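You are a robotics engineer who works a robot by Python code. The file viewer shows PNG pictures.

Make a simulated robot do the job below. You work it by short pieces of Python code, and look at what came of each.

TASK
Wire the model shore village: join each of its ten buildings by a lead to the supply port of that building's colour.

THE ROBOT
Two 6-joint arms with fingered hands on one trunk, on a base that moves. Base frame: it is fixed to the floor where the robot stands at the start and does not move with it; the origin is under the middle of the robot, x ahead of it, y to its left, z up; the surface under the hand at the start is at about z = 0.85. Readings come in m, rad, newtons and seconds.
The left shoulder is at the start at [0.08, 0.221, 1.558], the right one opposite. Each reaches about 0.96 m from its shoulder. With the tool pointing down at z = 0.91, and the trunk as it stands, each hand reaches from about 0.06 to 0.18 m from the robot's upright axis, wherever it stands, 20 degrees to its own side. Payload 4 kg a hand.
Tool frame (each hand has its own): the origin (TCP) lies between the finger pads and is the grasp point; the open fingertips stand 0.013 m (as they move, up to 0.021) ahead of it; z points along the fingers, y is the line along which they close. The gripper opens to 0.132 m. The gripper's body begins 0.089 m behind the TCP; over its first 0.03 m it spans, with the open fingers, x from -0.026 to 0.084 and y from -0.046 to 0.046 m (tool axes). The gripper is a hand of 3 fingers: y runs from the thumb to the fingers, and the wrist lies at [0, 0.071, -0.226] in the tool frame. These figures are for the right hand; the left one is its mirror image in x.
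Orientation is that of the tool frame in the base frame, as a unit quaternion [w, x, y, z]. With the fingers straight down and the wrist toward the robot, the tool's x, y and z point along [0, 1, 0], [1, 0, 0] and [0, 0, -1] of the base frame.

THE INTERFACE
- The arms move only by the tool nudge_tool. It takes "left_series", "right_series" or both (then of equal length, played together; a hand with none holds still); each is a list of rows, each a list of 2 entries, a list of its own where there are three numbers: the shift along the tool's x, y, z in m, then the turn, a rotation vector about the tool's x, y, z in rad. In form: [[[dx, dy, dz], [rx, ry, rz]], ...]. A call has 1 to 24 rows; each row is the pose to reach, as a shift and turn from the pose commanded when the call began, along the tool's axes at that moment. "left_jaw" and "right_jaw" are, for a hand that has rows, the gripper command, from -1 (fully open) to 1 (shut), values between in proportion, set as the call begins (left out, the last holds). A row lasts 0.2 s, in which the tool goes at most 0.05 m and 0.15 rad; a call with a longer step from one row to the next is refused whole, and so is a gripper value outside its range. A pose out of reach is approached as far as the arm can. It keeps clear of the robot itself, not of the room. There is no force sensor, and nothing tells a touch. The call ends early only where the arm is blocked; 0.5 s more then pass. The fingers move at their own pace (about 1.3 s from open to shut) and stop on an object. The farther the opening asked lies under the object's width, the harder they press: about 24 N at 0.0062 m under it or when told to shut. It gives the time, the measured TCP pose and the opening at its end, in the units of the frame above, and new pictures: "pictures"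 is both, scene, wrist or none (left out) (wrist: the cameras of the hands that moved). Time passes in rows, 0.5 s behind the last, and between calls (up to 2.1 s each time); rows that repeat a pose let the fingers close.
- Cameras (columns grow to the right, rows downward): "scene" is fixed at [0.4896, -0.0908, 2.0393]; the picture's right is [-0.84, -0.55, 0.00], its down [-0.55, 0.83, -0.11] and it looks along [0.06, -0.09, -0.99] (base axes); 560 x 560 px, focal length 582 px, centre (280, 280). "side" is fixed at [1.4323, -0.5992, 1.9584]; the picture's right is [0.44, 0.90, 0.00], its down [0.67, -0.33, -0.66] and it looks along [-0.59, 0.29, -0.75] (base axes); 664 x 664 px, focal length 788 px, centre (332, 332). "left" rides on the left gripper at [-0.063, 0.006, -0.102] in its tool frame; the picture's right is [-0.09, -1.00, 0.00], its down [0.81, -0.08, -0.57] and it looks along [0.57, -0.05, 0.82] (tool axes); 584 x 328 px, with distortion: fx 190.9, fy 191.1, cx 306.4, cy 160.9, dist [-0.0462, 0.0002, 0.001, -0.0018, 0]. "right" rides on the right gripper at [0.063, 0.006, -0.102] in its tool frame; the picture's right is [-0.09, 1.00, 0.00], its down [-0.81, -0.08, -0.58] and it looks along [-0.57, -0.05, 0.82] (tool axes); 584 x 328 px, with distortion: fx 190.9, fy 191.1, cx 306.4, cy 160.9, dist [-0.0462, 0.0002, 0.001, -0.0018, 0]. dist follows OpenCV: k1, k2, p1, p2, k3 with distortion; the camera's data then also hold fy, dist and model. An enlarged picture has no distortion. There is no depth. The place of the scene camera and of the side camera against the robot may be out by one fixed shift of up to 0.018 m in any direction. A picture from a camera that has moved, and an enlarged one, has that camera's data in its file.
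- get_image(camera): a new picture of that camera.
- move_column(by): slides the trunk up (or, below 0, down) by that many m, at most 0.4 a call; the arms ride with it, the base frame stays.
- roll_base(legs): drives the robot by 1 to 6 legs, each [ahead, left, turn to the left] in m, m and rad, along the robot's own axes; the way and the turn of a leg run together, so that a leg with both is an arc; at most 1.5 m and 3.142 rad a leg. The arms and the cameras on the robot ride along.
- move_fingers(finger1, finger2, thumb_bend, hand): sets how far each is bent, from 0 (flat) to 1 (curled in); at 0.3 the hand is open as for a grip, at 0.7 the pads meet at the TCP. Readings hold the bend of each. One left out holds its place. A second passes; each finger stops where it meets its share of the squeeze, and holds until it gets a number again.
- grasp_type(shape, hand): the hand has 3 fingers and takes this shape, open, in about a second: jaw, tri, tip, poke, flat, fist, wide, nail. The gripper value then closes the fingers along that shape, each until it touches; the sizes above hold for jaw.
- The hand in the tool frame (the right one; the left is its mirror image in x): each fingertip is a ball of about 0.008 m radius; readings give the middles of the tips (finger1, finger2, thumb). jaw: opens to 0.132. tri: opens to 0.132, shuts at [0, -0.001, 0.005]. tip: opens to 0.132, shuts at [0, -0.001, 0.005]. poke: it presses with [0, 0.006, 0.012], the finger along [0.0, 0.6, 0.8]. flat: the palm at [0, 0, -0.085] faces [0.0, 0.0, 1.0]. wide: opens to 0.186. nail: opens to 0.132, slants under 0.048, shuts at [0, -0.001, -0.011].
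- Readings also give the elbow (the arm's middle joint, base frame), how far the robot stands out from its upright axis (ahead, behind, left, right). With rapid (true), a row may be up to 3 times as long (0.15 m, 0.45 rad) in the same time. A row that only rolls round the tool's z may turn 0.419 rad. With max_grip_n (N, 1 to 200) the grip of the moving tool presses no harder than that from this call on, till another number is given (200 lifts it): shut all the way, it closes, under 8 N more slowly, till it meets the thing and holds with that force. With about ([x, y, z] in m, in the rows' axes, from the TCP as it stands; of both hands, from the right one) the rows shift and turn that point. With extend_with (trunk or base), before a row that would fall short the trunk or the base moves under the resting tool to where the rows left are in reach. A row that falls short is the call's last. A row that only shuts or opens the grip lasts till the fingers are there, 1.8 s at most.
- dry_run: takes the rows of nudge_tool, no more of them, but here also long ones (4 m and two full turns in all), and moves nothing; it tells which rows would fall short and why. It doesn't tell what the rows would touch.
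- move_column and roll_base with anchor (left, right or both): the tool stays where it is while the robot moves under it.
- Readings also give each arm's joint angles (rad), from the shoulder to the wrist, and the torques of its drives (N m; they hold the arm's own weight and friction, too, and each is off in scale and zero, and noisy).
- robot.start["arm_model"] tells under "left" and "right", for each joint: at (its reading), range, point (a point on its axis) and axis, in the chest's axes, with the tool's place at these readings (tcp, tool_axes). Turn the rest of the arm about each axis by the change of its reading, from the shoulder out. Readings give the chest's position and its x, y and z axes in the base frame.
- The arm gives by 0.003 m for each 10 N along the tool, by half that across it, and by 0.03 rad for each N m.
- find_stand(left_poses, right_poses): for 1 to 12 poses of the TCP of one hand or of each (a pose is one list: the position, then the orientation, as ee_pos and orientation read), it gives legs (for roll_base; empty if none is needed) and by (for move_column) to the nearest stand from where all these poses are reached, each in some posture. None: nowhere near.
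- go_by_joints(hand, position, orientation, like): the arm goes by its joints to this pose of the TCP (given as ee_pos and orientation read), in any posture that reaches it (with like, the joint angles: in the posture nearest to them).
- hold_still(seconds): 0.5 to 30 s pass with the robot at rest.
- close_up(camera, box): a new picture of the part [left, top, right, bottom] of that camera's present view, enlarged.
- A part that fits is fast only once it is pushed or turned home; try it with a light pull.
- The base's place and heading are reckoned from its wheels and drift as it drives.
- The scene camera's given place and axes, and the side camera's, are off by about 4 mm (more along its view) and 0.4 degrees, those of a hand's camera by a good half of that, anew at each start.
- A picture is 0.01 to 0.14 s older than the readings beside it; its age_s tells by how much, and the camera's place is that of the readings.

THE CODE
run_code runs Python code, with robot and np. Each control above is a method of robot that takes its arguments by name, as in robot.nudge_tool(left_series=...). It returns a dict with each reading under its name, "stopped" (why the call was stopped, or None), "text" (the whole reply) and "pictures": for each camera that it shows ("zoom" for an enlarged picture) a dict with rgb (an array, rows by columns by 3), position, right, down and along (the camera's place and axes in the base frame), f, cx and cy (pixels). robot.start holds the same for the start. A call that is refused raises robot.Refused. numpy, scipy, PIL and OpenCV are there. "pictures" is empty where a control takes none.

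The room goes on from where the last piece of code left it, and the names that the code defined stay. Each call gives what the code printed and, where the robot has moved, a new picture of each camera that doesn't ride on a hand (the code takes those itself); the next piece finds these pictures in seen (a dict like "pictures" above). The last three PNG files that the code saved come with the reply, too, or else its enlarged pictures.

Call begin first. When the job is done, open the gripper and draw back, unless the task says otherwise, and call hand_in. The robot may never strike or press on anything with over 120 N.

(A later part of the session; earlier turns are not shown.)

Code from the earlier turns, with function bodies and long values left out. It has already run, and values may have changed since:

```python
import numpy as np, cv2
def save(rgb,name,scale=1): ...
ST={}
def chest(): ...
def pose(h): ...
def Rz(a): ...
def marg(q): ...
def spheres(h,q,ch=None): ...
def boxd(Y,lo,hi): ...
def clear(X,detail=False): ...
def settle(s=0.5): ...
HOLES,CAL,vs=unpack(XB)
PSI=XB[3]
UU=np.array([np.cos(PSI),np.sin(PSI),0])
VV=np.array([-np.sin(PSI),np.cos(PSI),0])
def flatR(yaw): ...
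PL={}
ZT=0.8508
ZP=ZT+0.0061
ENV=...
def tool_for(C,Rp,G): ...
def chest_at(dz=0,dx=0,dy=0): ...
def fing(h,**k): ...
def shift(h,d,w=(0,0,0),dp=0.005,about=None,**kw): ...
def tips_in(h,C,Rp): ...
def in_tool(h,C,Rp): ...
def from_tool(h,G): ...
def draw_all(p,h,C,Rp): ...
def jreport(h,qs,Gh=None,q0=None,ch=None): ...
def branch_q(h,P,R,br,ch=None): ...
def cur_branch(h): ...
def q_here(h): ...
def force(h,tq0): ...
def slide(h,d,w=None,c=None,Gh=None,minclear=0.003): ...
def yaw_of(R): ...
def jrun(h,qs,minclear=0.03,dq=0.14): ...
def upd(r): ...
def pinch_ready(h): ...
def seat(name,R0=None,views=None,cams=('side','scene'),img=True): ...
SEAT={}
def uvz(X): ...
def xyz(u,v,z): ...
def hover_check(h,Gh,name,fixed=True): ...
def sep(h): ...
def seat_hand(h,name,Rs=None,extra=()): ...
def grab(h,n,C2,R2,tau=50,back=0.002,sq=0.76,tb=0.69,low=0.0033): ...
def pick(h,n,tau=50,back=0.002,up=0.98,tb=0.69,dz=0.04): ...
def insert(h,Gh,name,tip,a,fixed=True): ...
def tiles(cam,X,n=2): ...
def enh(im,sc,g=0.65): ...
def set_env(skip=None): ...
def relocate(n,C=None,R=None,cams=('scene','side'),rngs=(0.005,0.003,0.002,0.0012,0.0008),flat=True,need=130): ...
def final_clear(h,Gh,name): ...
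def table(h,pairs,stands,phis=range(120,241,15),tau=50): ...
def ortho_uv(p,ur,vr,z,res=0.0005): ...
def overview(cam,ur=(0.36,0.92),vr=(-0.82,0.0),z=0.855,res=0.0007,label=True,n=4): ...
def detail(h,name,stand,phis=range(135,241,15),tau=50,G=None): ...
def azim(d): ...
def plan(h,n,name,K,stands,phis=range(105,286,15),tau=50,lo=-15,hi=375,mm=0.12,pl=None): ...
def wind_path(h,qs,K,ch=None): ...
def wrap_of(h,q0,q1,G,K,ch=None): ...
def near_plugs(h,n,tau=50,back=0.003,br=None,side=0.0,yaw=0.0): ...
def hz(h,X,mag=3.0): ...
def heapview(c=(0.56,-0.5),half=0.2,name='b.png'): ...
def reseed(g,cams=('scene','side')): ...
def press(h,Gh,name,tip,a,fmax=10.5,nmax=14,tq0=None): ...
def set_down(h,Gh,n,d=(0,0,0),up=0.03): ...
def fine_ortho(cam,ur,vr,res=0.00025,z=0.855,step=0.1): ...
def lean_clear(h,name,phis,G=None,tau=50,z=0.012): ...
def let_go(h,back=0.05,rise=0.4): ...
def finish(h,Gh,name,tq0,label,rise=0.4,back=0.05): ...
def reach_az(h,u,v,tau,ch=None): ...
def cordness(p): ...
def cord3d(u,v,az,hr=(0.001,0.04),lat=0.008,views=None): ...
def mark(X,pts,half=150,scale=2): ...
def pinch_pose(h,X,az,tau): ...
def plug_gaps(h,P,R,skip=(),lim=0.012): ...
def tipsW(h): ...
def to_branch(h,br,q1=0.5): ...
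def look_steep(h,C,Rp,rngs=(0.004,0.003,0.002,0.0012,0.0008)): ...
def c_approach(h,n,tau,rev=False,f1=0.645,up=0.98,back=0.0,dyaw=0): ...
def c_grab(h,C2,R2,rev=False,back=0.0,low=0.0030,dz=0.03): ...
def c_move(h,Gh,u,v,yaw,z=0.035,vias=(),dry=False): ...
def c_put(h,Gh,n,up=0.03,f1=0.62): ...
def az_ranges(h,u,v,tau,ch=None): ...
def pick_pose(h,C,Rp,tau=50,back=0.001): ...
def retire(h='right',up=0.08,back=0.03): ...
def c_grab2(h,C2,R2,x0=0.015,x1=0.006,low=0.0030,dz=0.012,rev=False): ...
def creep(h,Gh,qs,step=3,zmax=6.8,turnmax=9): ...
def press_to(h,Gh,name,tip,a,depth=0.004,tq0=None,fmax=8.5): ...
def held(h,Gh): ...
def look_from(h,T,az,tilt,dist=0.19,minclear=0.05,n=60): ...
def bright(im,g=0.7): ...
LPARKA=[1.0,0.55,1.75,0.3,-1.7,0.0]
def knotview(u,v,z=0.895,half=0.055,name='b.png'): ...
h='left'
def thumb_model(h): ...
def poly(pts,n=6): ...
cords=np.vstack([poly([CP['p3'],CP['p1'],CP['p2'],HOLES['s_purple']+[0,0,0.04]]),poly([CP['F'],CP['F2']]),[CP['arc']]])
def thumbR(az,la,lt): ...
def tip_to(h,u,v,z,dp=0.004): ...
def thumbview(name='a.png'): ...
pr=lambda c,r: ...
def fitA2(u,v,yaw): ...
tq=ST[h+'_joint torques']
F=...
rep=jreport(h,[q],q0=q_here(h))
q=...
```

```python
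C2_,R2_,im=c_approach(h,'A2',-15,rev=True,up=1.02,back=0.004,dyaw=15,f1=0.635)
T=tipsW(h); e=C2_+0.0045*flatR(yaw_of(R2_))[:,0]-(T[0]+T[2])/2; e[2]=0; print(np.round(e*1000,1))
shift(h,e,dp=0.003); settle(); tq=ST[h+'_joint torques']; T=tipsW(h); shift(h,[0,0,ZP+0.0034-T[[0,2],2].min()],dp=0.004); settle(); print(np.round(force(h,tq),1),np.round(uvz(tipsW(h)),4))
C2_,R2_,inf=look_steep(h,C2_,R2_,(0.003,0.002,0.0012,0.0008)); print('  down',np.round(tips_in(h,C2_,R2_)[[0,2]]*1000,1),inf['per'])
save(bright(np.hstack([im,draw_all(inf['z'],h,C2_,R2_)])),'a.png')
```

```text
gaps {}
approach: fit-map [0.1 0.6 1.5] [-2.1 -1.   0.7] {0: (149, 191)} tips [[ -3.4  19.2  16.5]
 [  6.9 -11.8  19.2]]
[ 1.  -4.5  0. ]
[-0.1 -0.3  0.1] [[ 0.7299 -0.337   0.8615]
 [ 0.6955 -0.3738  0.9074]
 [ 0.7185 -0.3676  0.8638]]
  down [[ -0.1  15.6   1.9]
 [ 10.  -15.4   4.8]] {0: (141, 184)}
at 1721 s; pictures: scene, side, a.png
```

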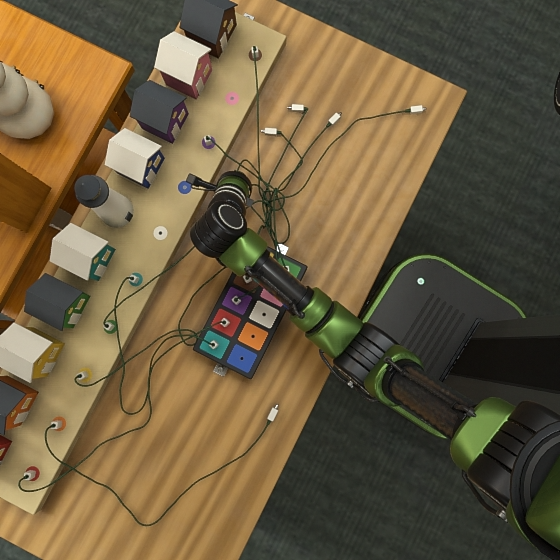

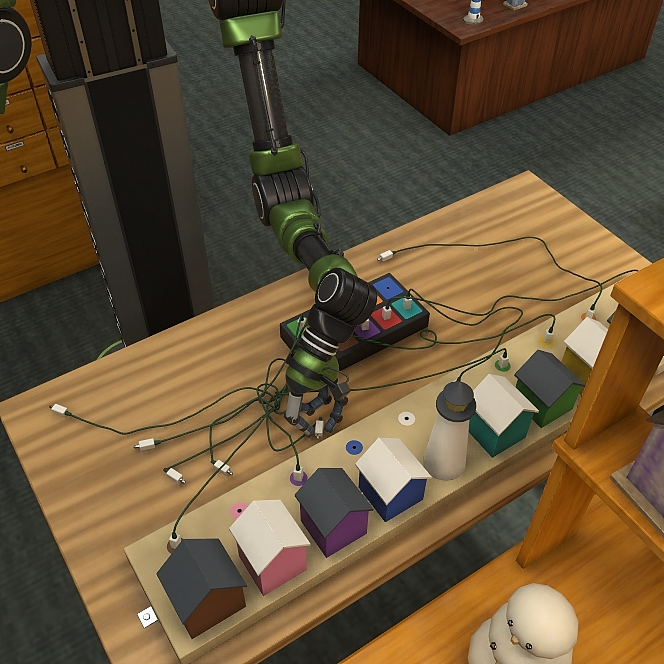

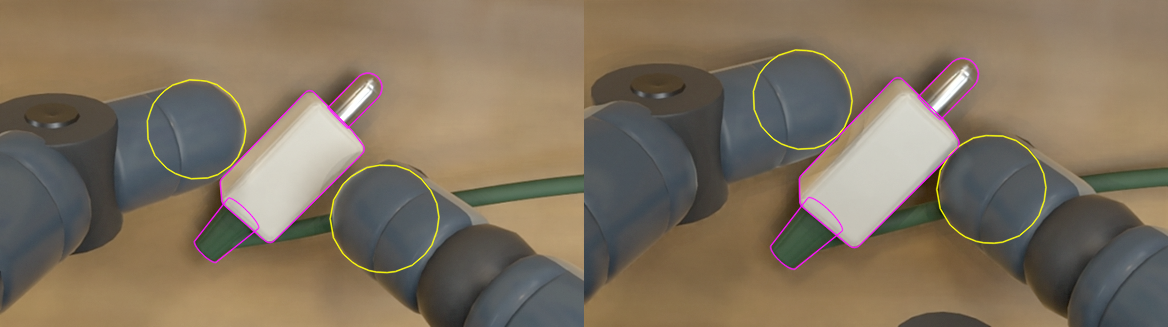

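```python
Rg=flatR(yaw_of(R2_)); shift(h,-0.004*Rg[:,0]+0.0008*Rg[:,1],dp=0.002); settle()
C2_,R2_,inf=look_steep(h,C2_,R2_,(0.003,0.002,0.0012,0.0008)); print('  down',np.round(tips_in(h,C2_,R2_)[[0,2]]*1000,1),inf['per']); im=draw_all(inf['z'],h,C2_,R2_)
G0=in_tool(h,C2_,Rz(np.radians(12))@R2_); fing(h,finger1=0.76,thumb_bend=0.69); settle(); print(sep(h))
shift(h,[0,0,0.012],dp=0.006); settle(); Gh,im2=held(h,G0); save(bright(np.hstack([im,im2])),'a.png')
```

```text
down [[ -3.4  14.4   1.6]
 [  8.6 -16.    4.2]] {0: (136, 177)}
0.0261
  held [[2.4, 11.4, 2.1], [5.5, -14.5, 2.4]] {0: (129, 160)} axis [ 0.89 -0.46  0.03] 0.0261
at 1725 s; pictures: scene, side, a.png
```

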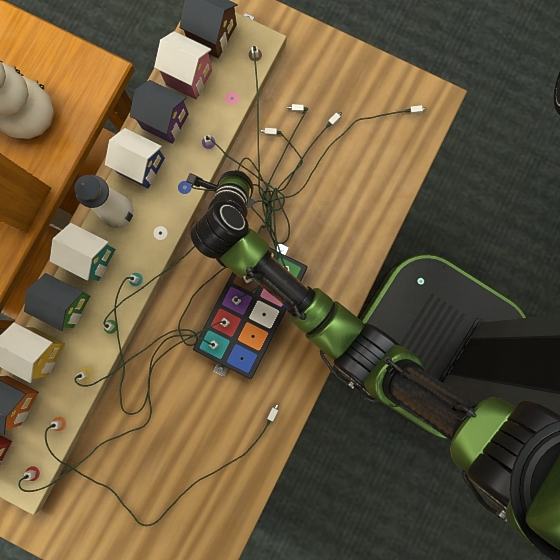

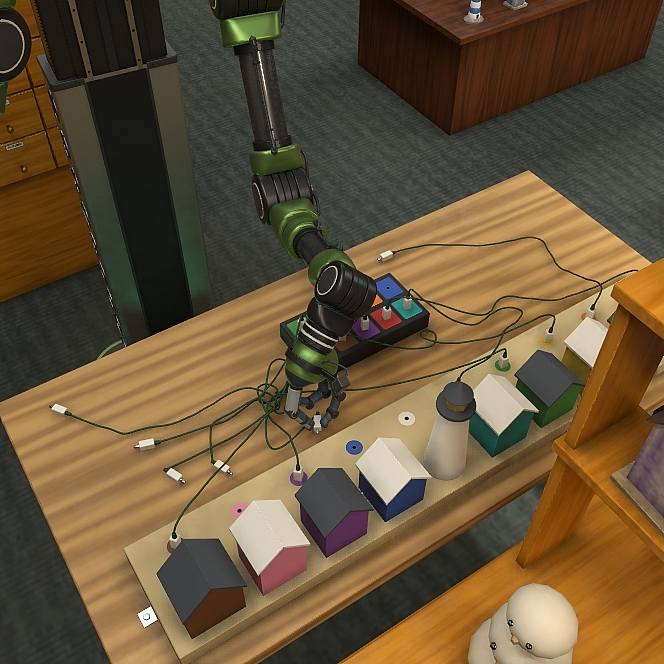

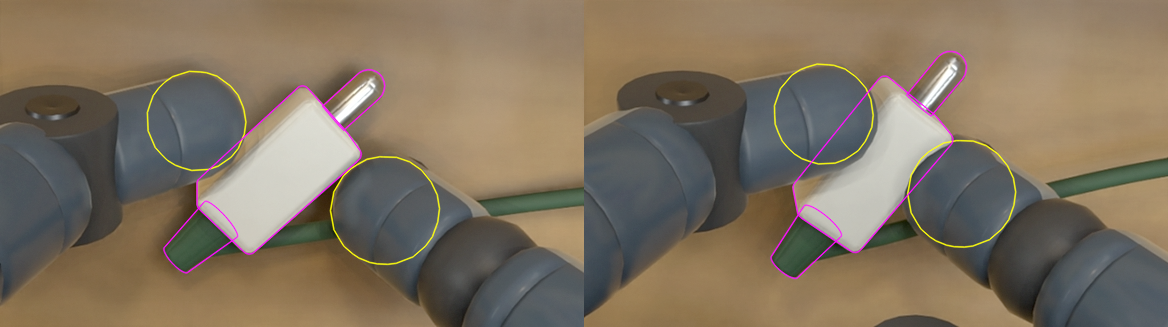

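```python
c_move(h,Gh,0.728,-0.338,0,z=0.06,vias=[(0.72,-0.348,0.895)]); G1,im1=held(h,Gh)
c_move(h,Gh,0.76,-0.285,22,z=0.065); G1,im2=held(h,Gh)
save(bright(np.hstack([im1,im2])),'a.png'); heapview((0.68,-0.38),0.17)
```

```text
carry True {'n': 7, 'margin': 0.575, 'clear': (0.0218, 'table', 5), 'plug': 0.0176, 'armarm': 0.378, 'minq5': 1.23} [-0.16  0.39  1.62  0.42 -1.23  2.43]
  held [[2.5, 11.4, 2.4], [5.3, -12.7, 2.0]] {0: (119, 154)} axis [0.99 0.1  0.01] 0.0243
carry True {'n': 5, 'margin': 0.248, 'clear': (0.0283, 'board', 5), 'plug': 0.0258, 'armarm': 0.378, 'minq5': 1.14} [-0.13  0.43  1.58  0.15 -1.14  2.75]
  held [[2.5, 11.4, 2.4], [5.3, -12.8, 2.1]] {0: (114, 140)} axis [0.88 0.48 0.01] 0.0243
at 1730 s; pictures: scene, side, a.png, b.png
```

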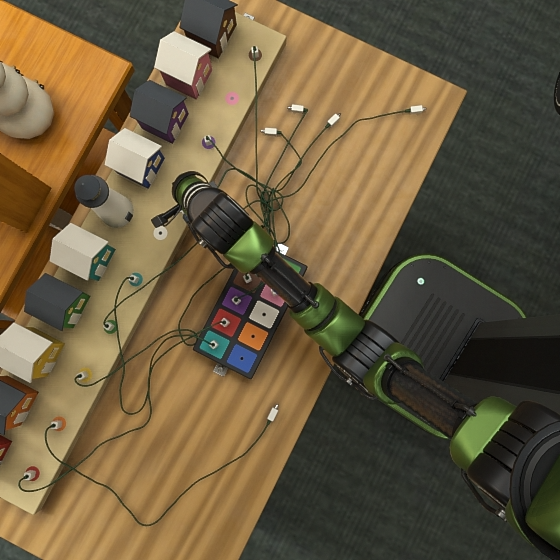

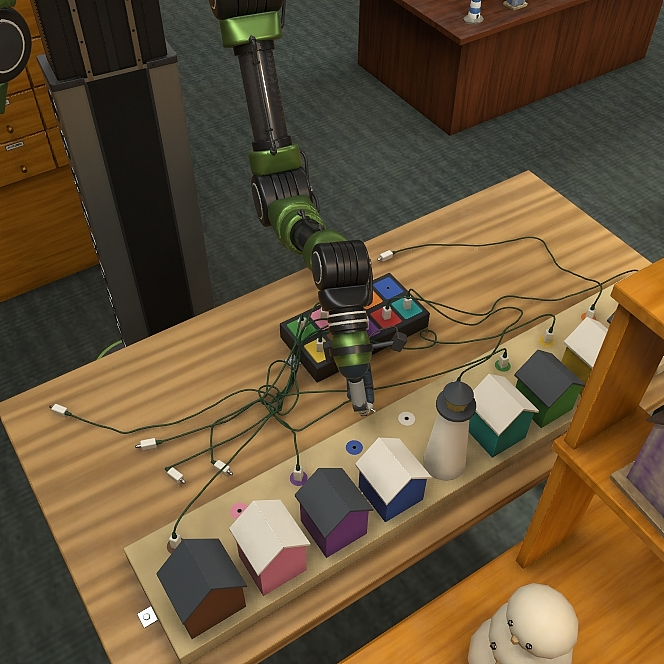

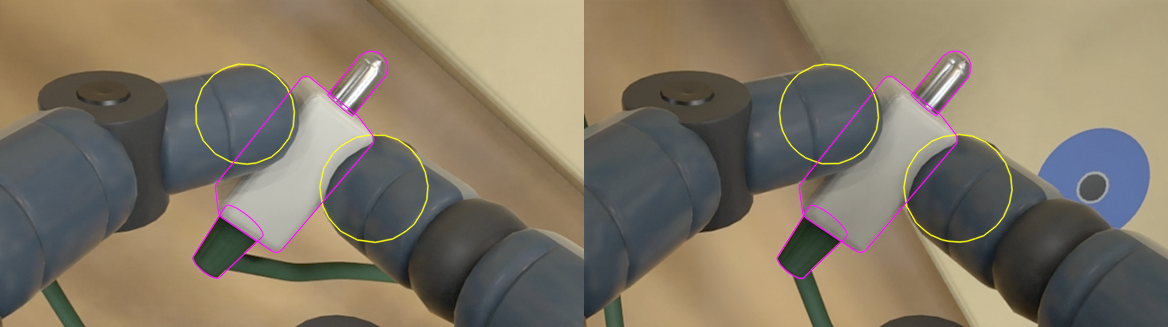

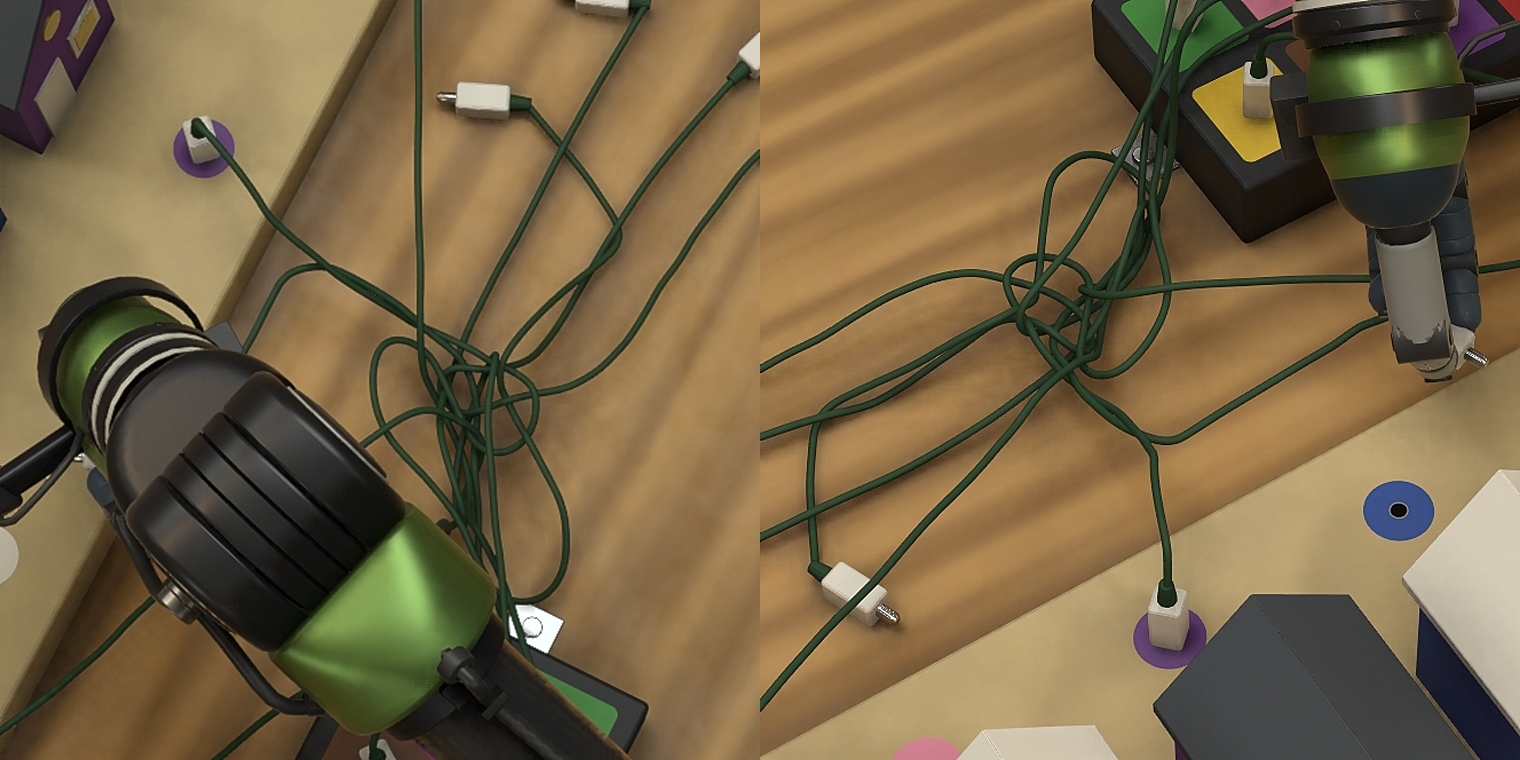

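```python
tq=ST[h+'_joint torques']
for (u,v) in[(0.77,-0.255),(0.777,-0.228)]:
    c_move(h,Gh,u,v,25,z=0.065); G1,im2=held(h,Gh); print(np.round(force(h,tq),1))
seat('s_purple',SEAT['s_purple'][1])
save(bright(im2),'a.png'); heapview((0.68,-0.38),0.17)
```

```text
carry True {'n': 3, 'margin': 0.244, 'clear': (0.0286, 'board', 5), 'plug': 0.0279, 'armarm': 0.38, 'minq5': 1.13} [-0.08  0.44  1.56  0.14 -1.13  2.76]
  held [[2.7, 11.6, 2.6], [5.4, -12.5, 2.9]] {0: (108, 139)} axis [ 0.85  0.53 -0.  ] 0.0243
[-1.5  0.5  0.1]
carry True {'n': 2, 'margin': 0.269, 'clear': (0.0267, 'houses', 2), 'plug': 0.0279, 'armarm': 0.384, 'minq5': 1.14} [-0.02  0.44  1.55  0.19 -1.14  2.7 ]
  held [[2.8, 11.5, 2.3], [5.3, -12.7, 2.9]] {0: (95, 133)} axis [0.85 0.53 0.  ] 0.0243
[-0.9  0.   0.4]
s_purple centre height 12.4 lowest edge 0.05 tilt 2.7 xy [-0.6  0.1] {0: (111, 144), 1: (66, 135)}
at 1733 s; pictures: scene, side, a.png, b.png
```

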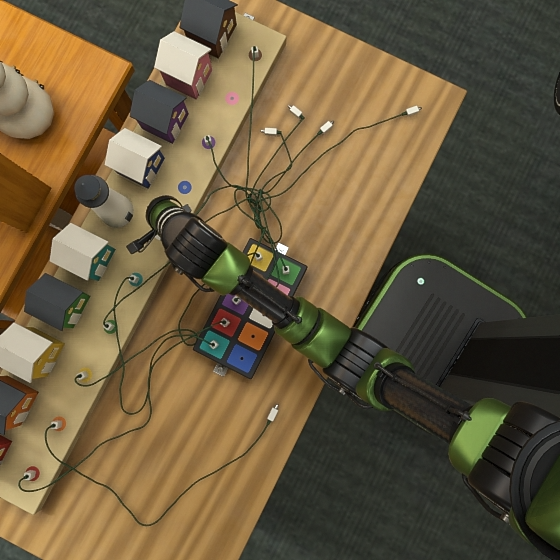

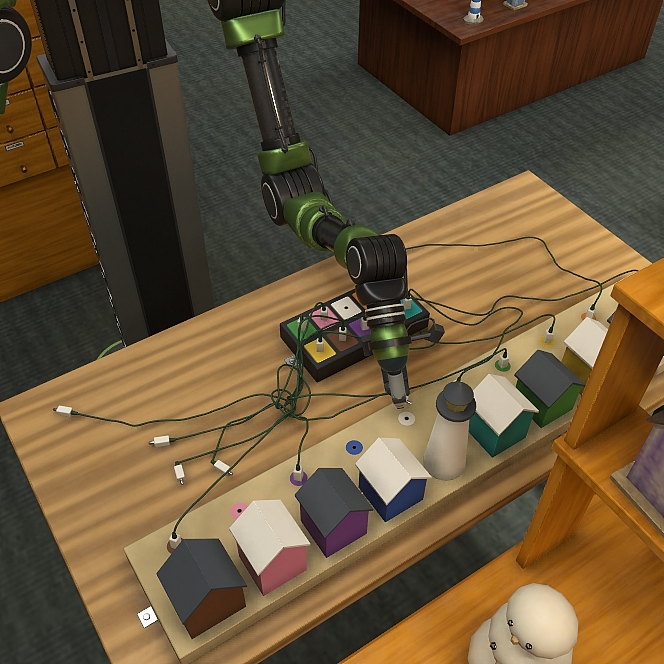

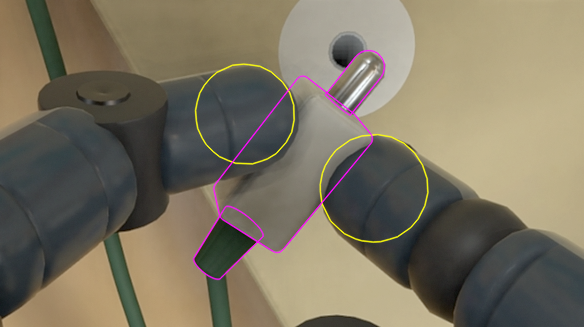

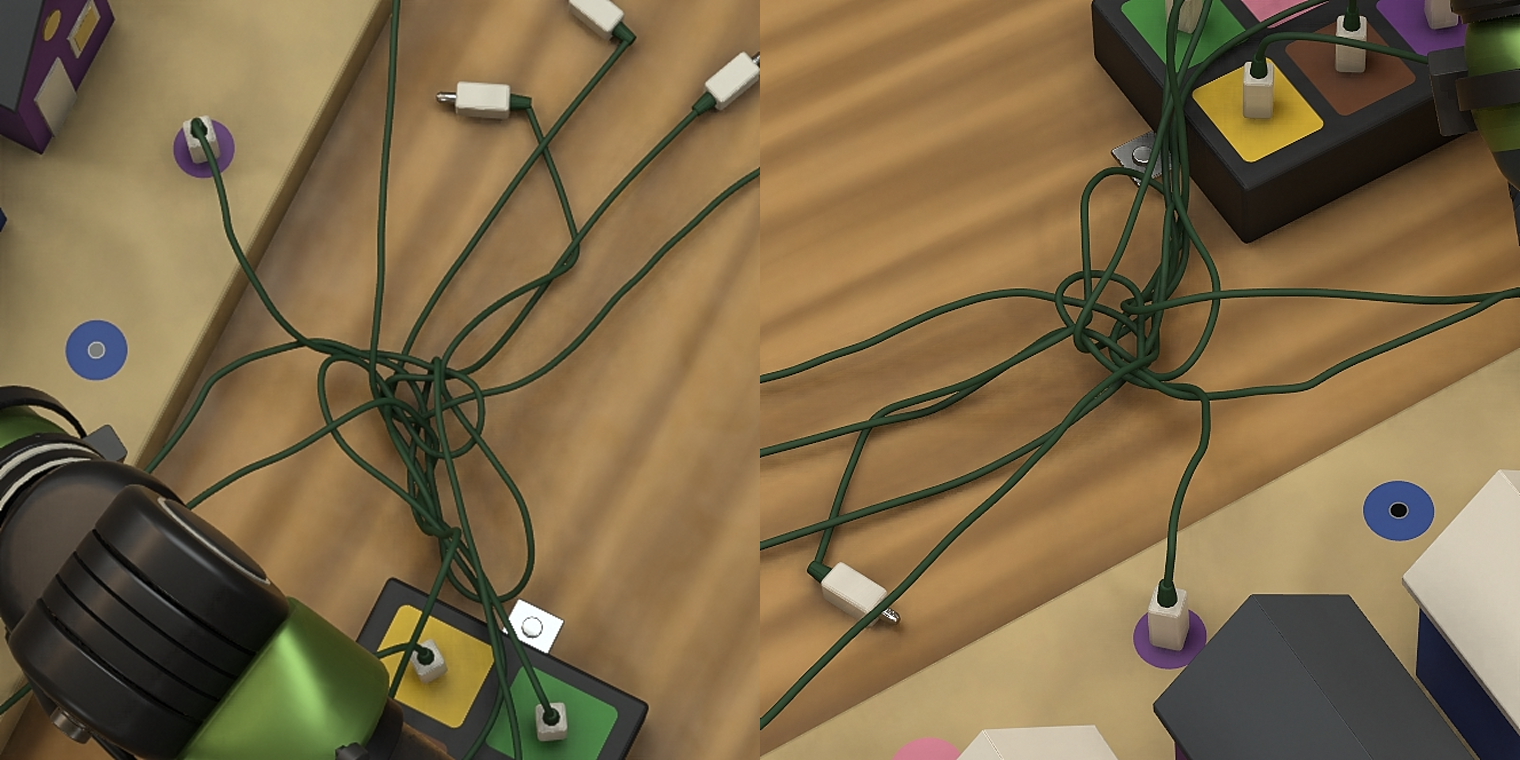

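```python
for (u,v) in[(0.78,-0.20),(0.78,-0.178)]:
    c_move(h,Gh,u,v,28,z=0.072); G1,im2=held(h,Gh); print(np.round(force(h,tq),1))
heapview((0.68,-0.38),0.17,'a.png')
c_move(h,Gh,0.785,-0.275,26,z=0.06); Gh,im2=held(h,Gh); heapview((0.68,-0.38),0.17)
```

```text
carry True {'n': 2, 'margin': 0.286, 'clear': (0.0222, 'houses', 2), 'plug': 0.0312, 'armarm': 0.387, 'minq5': 1.14} [ 0.02  0.45  1.57  0.18 -1.15  2.72]
  held [[2.8, 11.5, 2.4], [5.2, -12.7, 2.6]] {0: (108, 140)} axis [0.82 0.57 0.  ] 0.0243
[-0.8 -0.2  0.3]
carry True {'n': 2, 'margin': 0.308, 'clear': (0.022, 'houses', 2), 'plug': 0.0349, 'armarm': 0.39, 'minq5': 1.16} [ 0.06  0.45  1.57  0.21 -1.16  2.68]
  held [[2.9, 11.4, 2.6], [5.2, -12.8, 2.4]] {0: (96, 141)} axis [0.82 0.58 0.  ] 0.0243
[-1.  -0.2  0.1]
carry True {'n': 7, 'margin': 0.198, 'clear': (0.0182, 'houses', 2), 'plug': 0.0229, 'armarm': 0.38, 'minq5': 1.09} [-0.11  0.48  1.48  0.1  -1.09  2.8 ]
  held [[2.7, 11.3, 2.4], [5.2, -12.9, 2.1]] {0: (94, 135)} axis [0.83 0.55 0.  ] 0.0243
at 1738 s; pictures: scene, side, a.png, b.png
```

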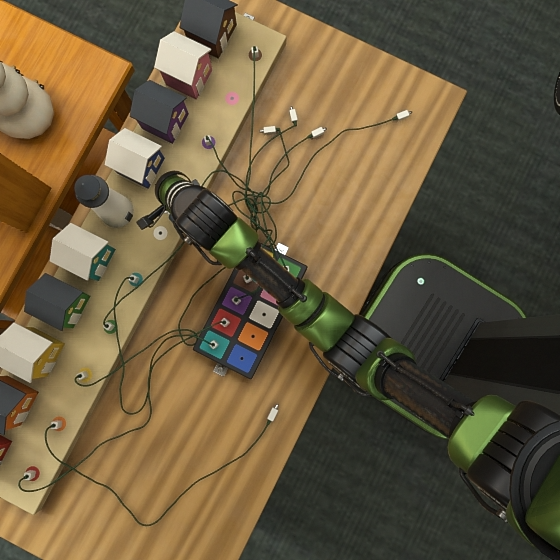

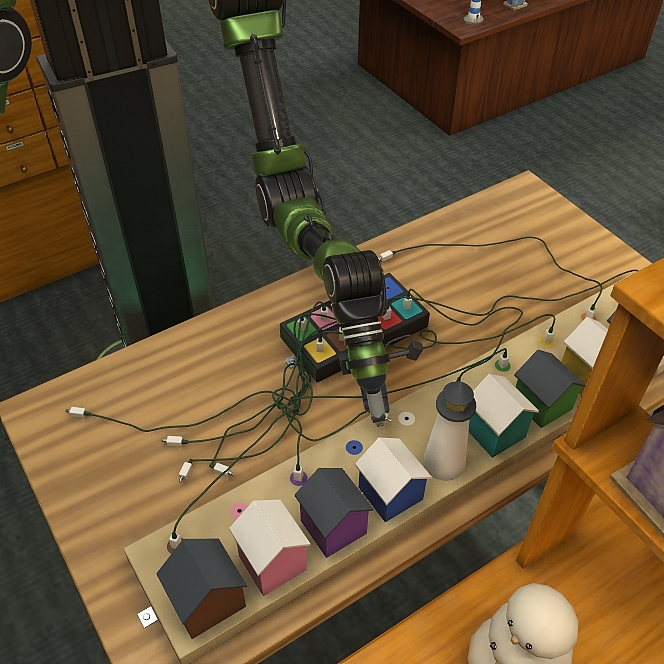

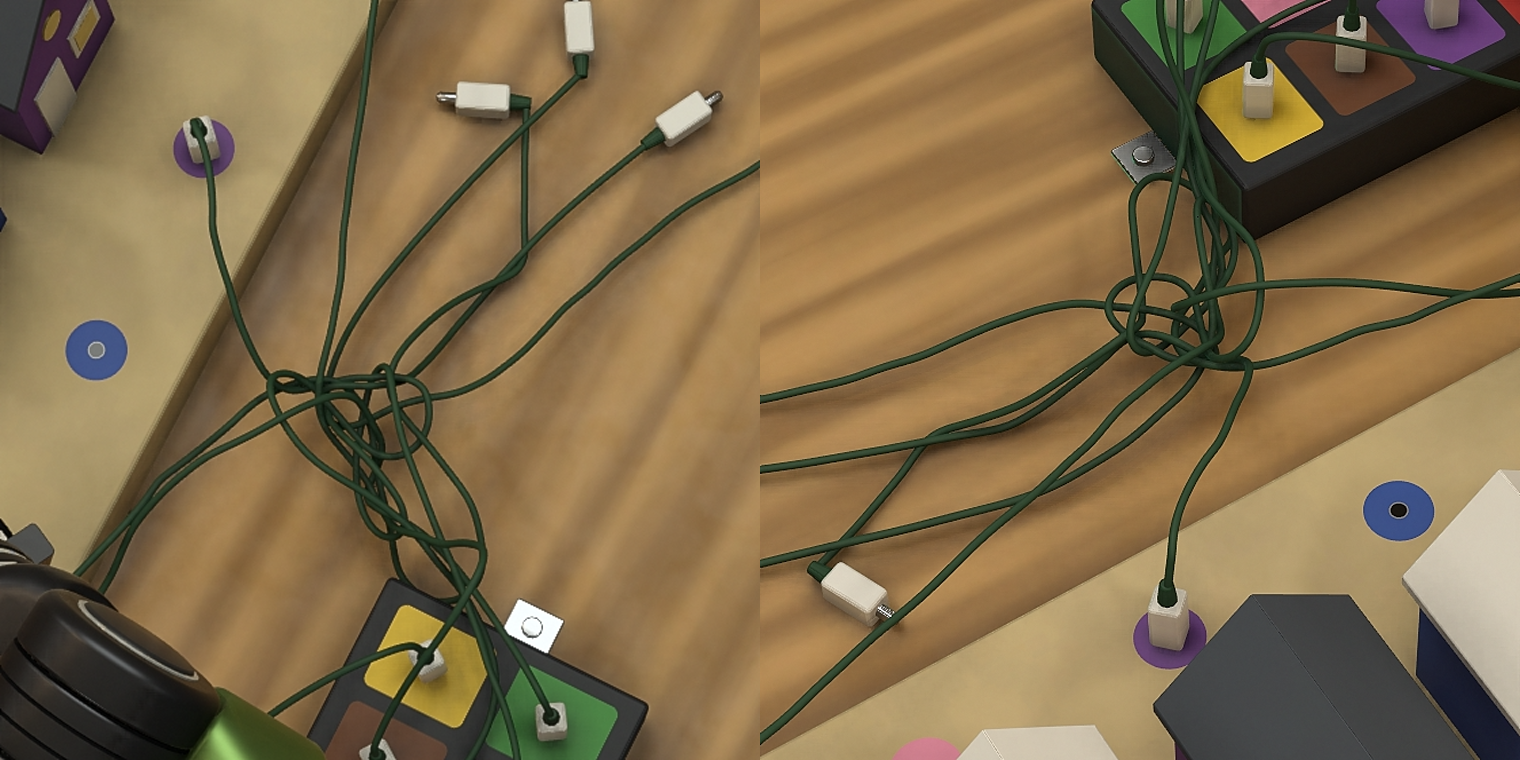

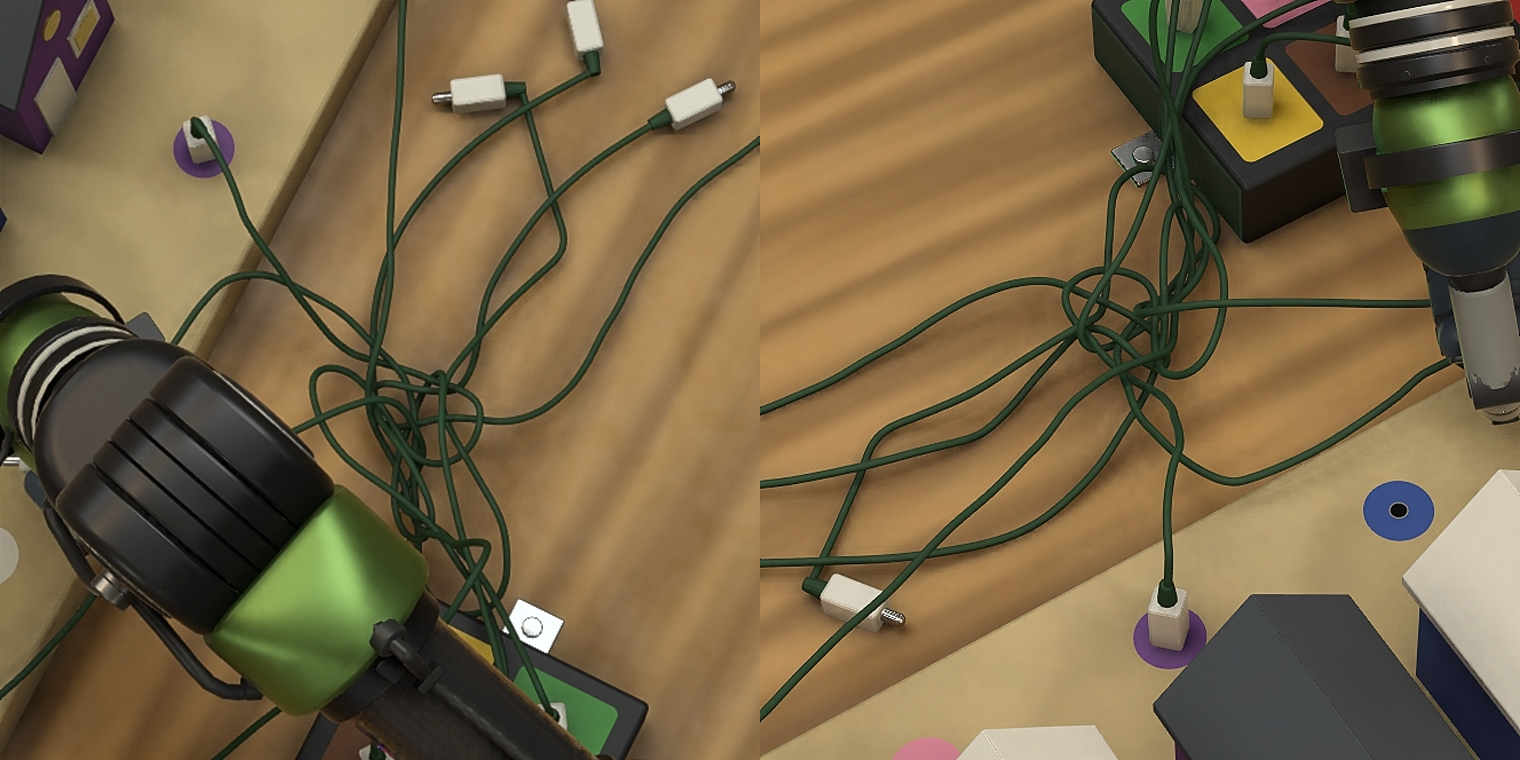

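```python
ZT0,ZP0=ZT,ZP
def level(top=None):
    global ZT,ZP
    ZT=ZT0 if top is None else top; ZP=ZT+(ZP0-ZT0)
BT=float(HOLES['s_white'][2]); print(BT)
level(BT)
try:
    C,Rp=from_tool(h,Gh); shift(h,0.004*UU+[0,0,ZP+0.012-C[2]],dp=0.006); settle()
    im=c_put(h,Gh,'A2',up=0.03)
finally: level()
save(bright(im),'a.png')
slide(h,np.array([0,0,0.08])-0.06*UU); settle()
rep=jreport('left',[np.array(LPARKA)],q0=q_here('left')); print(rep['clear'],min(t[2] for t in rep['track']))
```

```text
0.8849611855435121
  put A2 [ 0.7938 -0.2774  0.8931] 38.5 {0: (168, 199)}
(0.068, 'houses', np.int64(0)) 1.006
at 1748 s; pictures: scene, side, a.png
```

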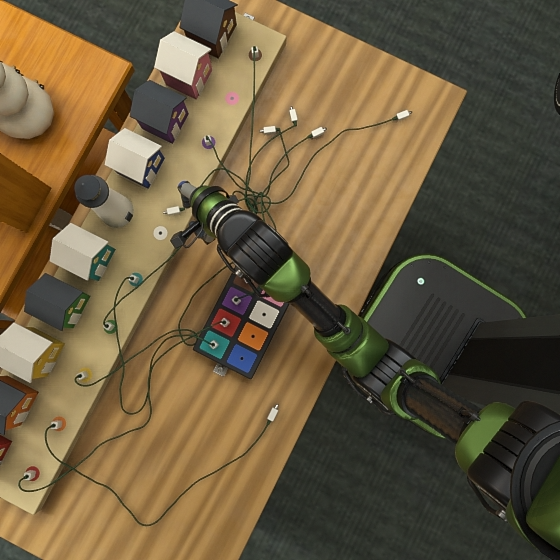

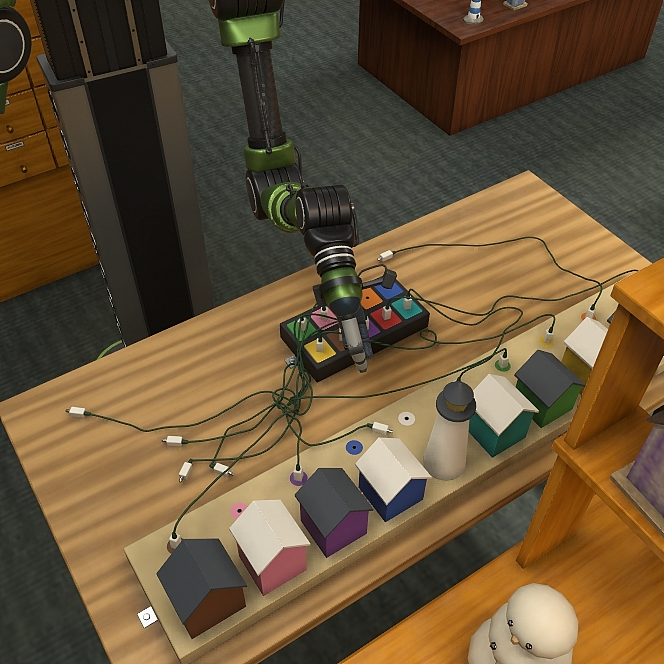

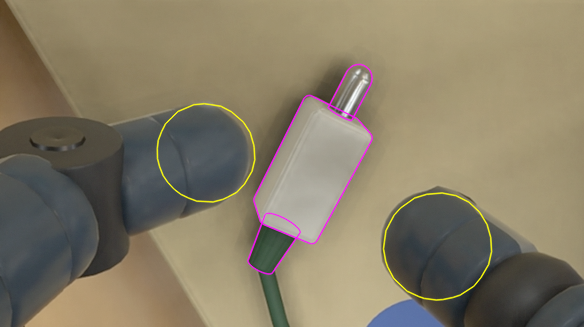

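```python
jrun('left',[LPARKA]); settle(); h='right'
level(BT)
try:
    im=relocate('A2'); save(im,'a.png')
    K=xyz(0.71,-0.38,0.91)
    for tau in(42,45,47):
        q=near_plugs(h,'A2',tau); S=spheres(h,q); print('  env',np.round(clear(S)[:22],3)[[2,3,4,7,8,13,14,15,16,17,18]],'cam',np.round(uvz(S[14,:3]),3),S[14,3])
    plan('right','A2','s_white',K,[None],phis=range(165,256,10),lo=-260,hi=260,tau=45)
    detail(h,'s_white',None,range(175,246,10),tau=45)
finally: level()
t=open('/workdir/lib28.py').read(); print(t[:1800]); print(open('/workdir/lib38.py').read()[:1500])
```

```text
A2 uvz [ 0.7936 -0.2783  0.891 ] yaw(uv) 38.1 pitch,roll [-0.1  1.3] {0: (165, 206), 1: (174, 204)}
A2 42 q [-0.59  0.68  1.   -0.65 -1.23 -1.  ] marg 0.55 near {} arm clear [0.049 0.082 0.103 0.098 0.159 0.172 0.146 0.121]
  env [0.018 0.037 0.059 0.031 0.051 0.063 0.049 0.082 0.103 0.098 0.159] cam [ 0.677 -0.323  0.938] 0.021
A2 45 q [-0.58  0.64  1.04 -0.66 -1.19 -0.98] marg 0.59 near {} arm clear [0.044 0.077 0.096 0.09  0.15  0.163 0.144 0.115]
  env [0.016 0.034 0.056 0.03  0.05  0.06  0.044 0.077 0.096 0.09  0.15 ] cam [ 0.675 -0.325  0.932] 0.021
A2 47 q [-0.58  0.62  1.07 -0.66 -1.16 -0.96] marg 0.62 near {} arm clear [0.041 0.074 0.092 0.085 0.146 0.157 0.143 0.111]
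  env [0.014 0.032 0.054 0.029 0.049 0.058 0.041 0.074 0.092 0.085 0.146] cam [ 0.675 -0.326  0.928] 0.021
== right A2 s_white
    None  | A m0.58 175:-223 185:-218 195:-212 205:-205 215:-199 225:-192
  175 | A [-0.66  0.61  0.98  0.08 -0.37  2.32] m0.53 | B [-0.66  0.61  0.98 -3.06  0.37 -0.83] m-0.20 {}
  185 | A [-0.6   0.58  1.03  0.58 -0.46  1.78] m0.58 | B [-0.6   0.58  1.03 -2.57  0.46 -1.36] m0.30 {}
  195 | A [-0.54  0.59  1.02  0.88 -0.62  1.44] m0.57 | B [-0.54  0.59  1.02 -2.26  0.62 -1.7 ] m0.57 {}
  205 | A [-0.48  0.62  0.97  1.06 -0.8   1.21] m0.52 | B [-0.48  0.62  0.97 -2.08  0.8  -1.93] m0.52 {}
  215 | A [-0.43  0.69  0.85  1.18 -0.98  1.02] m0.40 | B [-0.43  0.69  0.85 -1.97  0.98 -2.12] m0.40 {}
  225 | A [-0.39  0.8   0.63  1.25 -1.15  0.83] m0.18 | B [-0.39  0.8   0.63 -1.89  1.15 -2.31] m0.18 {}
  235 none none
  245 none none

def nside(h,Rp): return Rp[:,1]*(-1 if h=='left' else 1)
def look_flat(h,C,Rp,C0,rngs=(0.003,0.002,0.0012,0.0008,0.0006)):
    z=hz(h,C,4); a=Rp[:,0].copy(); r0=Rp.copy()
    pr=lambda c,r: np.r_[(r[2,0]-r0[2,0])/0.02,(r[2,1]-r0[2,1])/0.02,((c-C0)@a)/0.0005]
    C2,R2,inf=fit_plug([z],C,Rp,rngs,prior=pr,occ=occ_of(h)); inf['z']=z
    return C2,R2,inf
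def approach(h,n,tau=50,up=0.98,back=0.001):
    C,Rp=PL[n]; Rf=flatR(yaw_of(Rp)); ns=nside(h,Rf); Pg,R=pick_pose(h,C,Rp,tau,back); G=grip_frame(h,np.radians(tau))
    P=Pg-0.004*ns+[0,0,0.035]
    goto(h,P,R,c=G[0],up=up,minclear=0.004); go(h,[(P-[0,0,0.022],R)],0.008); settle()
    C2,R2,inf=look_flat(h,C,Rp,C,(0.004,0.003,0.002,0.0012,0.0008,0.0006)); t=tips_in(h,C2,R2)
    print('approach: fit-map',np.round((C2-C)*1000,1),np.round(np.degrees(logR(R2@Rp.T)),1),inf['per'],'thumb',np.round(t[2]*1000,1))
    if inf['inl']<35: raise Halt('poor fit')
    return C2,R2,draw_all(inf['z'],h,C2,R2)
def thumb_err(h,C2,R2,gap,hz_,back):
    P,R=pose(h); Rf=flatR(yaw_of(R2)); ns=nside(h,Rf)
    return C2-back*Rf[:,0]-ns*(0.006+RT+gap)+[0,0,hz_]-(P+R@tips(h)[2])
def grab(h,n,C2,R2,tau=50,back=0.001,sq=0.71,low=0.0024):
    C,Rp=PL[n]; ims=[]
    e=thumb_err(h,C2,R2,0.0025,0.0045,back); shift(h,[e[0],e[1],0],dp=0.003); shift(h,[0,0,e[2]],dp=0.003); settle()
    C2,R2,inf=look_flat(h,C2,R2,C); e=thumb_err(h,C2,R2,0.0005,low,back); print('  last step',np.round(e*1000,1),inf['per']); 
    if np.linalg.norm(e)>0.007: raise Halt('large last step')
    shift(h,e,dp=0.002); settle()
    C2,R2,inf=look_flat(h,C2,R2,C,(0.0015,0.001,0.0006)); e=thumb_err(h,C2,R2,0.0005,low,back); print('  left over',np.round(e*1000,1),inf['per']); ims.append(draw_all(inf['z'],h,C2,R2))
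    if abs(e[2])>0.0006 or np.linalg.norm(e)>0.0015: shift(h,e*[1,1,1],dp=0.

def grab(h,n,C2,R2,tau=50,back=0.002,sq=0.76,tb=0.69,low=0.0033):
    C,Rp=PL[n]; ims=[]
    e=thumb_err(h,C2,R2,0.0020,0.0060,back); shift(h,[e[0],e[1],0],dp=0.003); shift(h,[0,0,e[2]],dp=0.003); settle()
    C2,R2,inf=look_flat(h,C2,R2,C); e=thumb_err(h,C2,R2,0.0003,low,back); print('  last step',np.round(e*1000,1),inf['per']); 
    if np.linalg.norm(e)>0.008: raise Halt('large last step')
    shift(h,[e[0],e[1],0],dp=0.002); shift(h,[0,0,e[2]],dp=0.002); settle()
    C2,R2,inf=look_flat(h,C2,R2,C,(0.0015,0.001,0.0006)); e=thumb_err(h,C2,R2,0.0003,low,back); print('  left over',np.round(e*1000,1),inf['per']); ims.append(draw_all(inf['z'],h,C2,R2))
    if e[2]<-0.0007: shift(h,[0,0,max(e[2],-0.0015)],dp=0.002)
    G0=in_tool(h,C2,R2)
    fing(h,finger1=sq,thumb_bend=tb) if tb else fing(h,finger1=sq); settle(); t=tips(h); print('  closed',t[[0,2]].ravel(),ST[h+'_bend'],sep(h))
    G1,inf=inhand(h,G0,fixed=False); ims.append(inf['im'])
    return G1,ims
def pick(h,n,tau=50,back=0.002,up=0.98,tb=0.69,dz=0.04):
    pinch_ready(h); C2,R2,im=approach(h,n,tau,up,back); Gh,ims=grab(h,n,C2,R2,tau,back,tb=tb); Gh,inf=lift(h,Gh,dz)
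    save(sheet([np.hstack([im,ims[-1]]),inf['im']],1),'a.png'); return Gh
at 1753 s; pictures: scene, side, a.png
```

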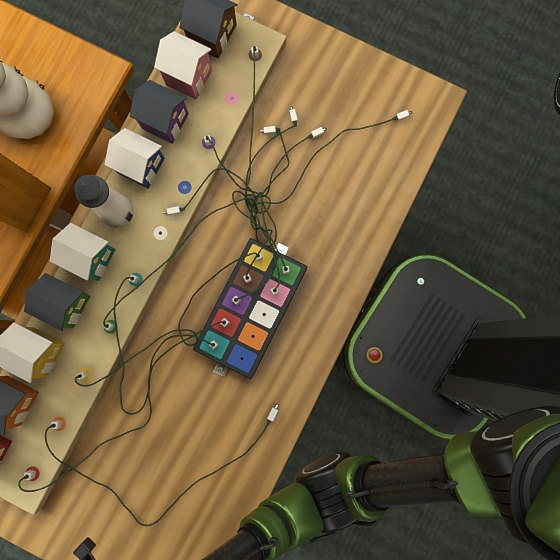

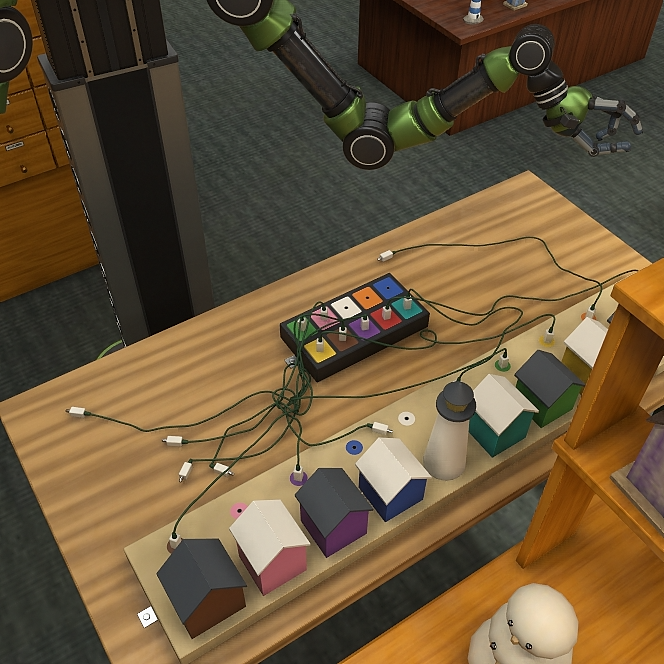

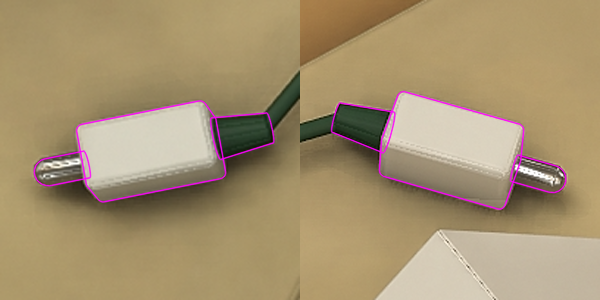

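```python
stands=[(x,y,dz) for y in(-0.345,-0.28,-0.22,-0.16,-0.10) for x in(0.09,) for dz in(-0.3,-0.21,-0.12)]
level(BT)
try: plan('right','A2','s_white',K,stands,phis=range(115,236,10),lo=0,hi=185,tau=45)
finally: level()
```

```text
== right A2 s_white
    (0.09, -0.345, -0.3)  | B m0.34 145:122 155:126
    (0.09, -0.345, -0.21)  | B m0.38 155:126
    (0.09, -0.28, -0.3)  | A m0.61 125:113 | B m0.28 125:113 135:118 145:122 155:126
    (0.09, -0.28, -0.21)  | A m0.79 135:118 | B m0.31 135:118 145:122 155:126
    (0.09, -0.22, -0.3)  | A m0.62 115:110 | B m0.22 115:110 125:113 135:118 145:122
    (0.09, -0.22, -0.21)  | A m0.82 125:113 | B m0.25 125:113 135:118 145:122
    (0.09, -0.22, -0.12)  | A m0.65 145:122 | B m0.33 145:122
    (0.09, -0.16, -0.3)  | A m0.63 115:110 | B m0.15 115:110 125:113 135:118 145:122
    (0.09, -0.16, -0.21)  | A m0.84 115:110 125:113 | B m0.18 115:110 125:113 135:118 145:122
    (0.09, -0.16, -0.12)  | A m0.75 135:118 | B m0.25 135:118 145:122
    (0.09, -0.1, -0.21)  | A m0.87 115:110 | B m0.10 115:110 125:113 135:118
    (0.09, -0.1, -0.12)  | A m0.81 125:113 | B m0.16 125:113 135:118 145:122
at 1753 s; pictures: none, as the robot has not moved
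```

```python
level(BT)
try:
    for dz in(-0.21,-0.26,-0.30):
        print(dz); detail(h,'s_white',(0.0912,-0.3452,dz),range(140,166,5),tau=45)
        print('  pick',np.round(branch_q(h,*pick_pose(h,*PL['A2'],45,0.003),'B',chest_at(dz,0.0912,-0.3452)),2))
finally: level()
```

```text
-0.21
  140 none none
  145 | A [-0.79  0.98  0.28 -1.4  -0.6  -2.27] m-0.17 | B [-0.79  0.98  0.28  1.74  0.6   0.87] m-0.17 {}
  150 | A [-0.77  0.83  0.59 -1.15 -0.55 -2.6 ] m0.14 | B [-0.77  0.83  0.59  1.99  0.55  0.54] m0.14 {}
  155 | A [-0.75  0.75  0.73 -0.97 -0.49 -2.82] m0.18 | B [-0.75  0.75  0.73  2.17  0.49  0.32] m0.28 {}
  160 | A [-0.73  0.69  0.83 -0.77 -0.43 -3.06] m-0.05 | B [-0.73  0.69  0.83  2.38  0.43  0.09] m0.38 {}
  165 | A [-0.71  0.65  0.91 -0.52 -0.39  2.96] m0.05 | B [-0.71  0.65  0.91  2.62  0.39 -0.19] m0.24 {}
  pick [-0.58  0.63  1.07  2.49  1.2   2.16]
-0.26
  140 | A [-0.8   0.95  0.49 -1.19 -0.74 -2.51] m0.04 | B [-0.8   0.95  0.49  1.95  0.74  0.63] m0.04 {}
  145 | A [-0.79  0.85  0.69 -1.05 -0.69 -2.71] m0.24 | B [-0.79  0.85  0.69  2.09  0.69  0.43] m0.24 {}
  150 | A [-0.77  0.78  0.83 -0.91 -0.64 -2.89] m0.12 | B [-0.77  0.78  0.83  2.23  0.64  0.25] m0.38 {}
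  155 | A [-0.75  0.72  0.93 -0.76 -0.59 -3.07] m-0.07 | B [-0.75  0.72  0.93  2.38  0.59  0.07] m0.48 {}
  160 | A [-0.73  0.68  1.   -0.58 -0.55  3.02] m-0.02 | B [-0.73  0.68  1.    2.56  0.55 -0.12] m0.30 {}
  165 | A [-0.71  0.64  1.07 -0.39 -0.53  2.81] m0.20 | B [-0.71  0.64  1.07  2.76  0.53 -0.33] m0.11 {}
  pick [-0.58  0.64  1.19  2.51  1.31  2.07]
-0.3
  140 | A [-0.8   0.91  0.69 -1.05 -0.81 -2.72] m0.24 | B [-0.8   0.91  0.69  2.09  0.81  0.43] m0.24 {}
  145 | A [-0.79  0.84  0.84 -0.93 -0.77 -2.87] m0.13 | B [-0.79  0.84  0.84  2.21  0.77  0.27] m0.39 {}
  150 | A [-0.77  0.78  0.95 -0.8  -0.72 -3.03] m-0.03 | B [-0.77  0.78  0.95  2.34  0.72  0.11] m0.50 {}
  155 | A [-0.75  0.73  1.03 -0.66 -0.68  3.09] m-0.09 | B [-0.75  0.73  1.03  2.48  0.68 -0.05] m0.38 {}
  160 | A [-0.73  0.69  1.11 -0.5  -0.65  2.92] m0.08 | B [-0.73  0.69  1.11  2.64  0.65 -0.22] m0.22 {}
  165 | A [-0.71  0.66  1.16 -0.33 -0.63  2.74] m0.26 | B [-0.71  0.66  1.16  2.81  0.63 -0.4 ] m0.05 {}
  pick [-0.58  0.67  1.26  2.53  1.39  2.02]
at 1753 s; pictures: none, as the robot has not moved
```

```python
to_branch(h,'B',q1=0.4); print(cur_branch(h),np.round(q_here(h),2),np.round(uvz(pose(h)[0]),2),np.round(uvz(pose('left')[0]),2))
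r=robot.move_column(by=-0.09); upd(r); settle(); print(r['stopped'],chest()[0],np.round(uvz(pose(h)[0]),2),np.round(clear(spheres(h,q_here(h))).min(),3),np.round(clear(spheres('left',q_here('left'))).min(),3))
level(BT)
try: Gh=pick(h,'A2',tau=45,back=0.004,up=1.03,dz=0.04); print(sep(h))
finally: level()
```

```text
flip None [ 0.403  0.49   1.569 -1.34   0.401 -0.96 ] [0.4, 0.5, 1.55, -1.3, 0.4, -1.0]
B [ 0.4   0.75  1.45 -2.25  1.81  0.3 ] [ 0.65 -0.69  1.11] [0.65 0.36 1.13]
None [ 0.0924 -0.3446  1.2591] [ 0.65 -0.69  1.02] 0.087 0.057
Traceback (most recent call last):
  File "code259", line 4, in <module>
    try: Gh=pick(h,'A2',tau=45,back=0.004,up=1.03,dz=0.04); print(sep(h))
            ~~~~^^^^^^^^^^^^^^^^^^^^^^^^^^^^^^^^^^^^^^^^^^
RuntimeError: {'n': 96, 'margin': -0.169, 'clear': (-0.0955, 'table', 17), 'plug': 9.0, 'armarm': 0.245, 'minq5': 1.44}
at 1771 s; pictures: scene, side
```

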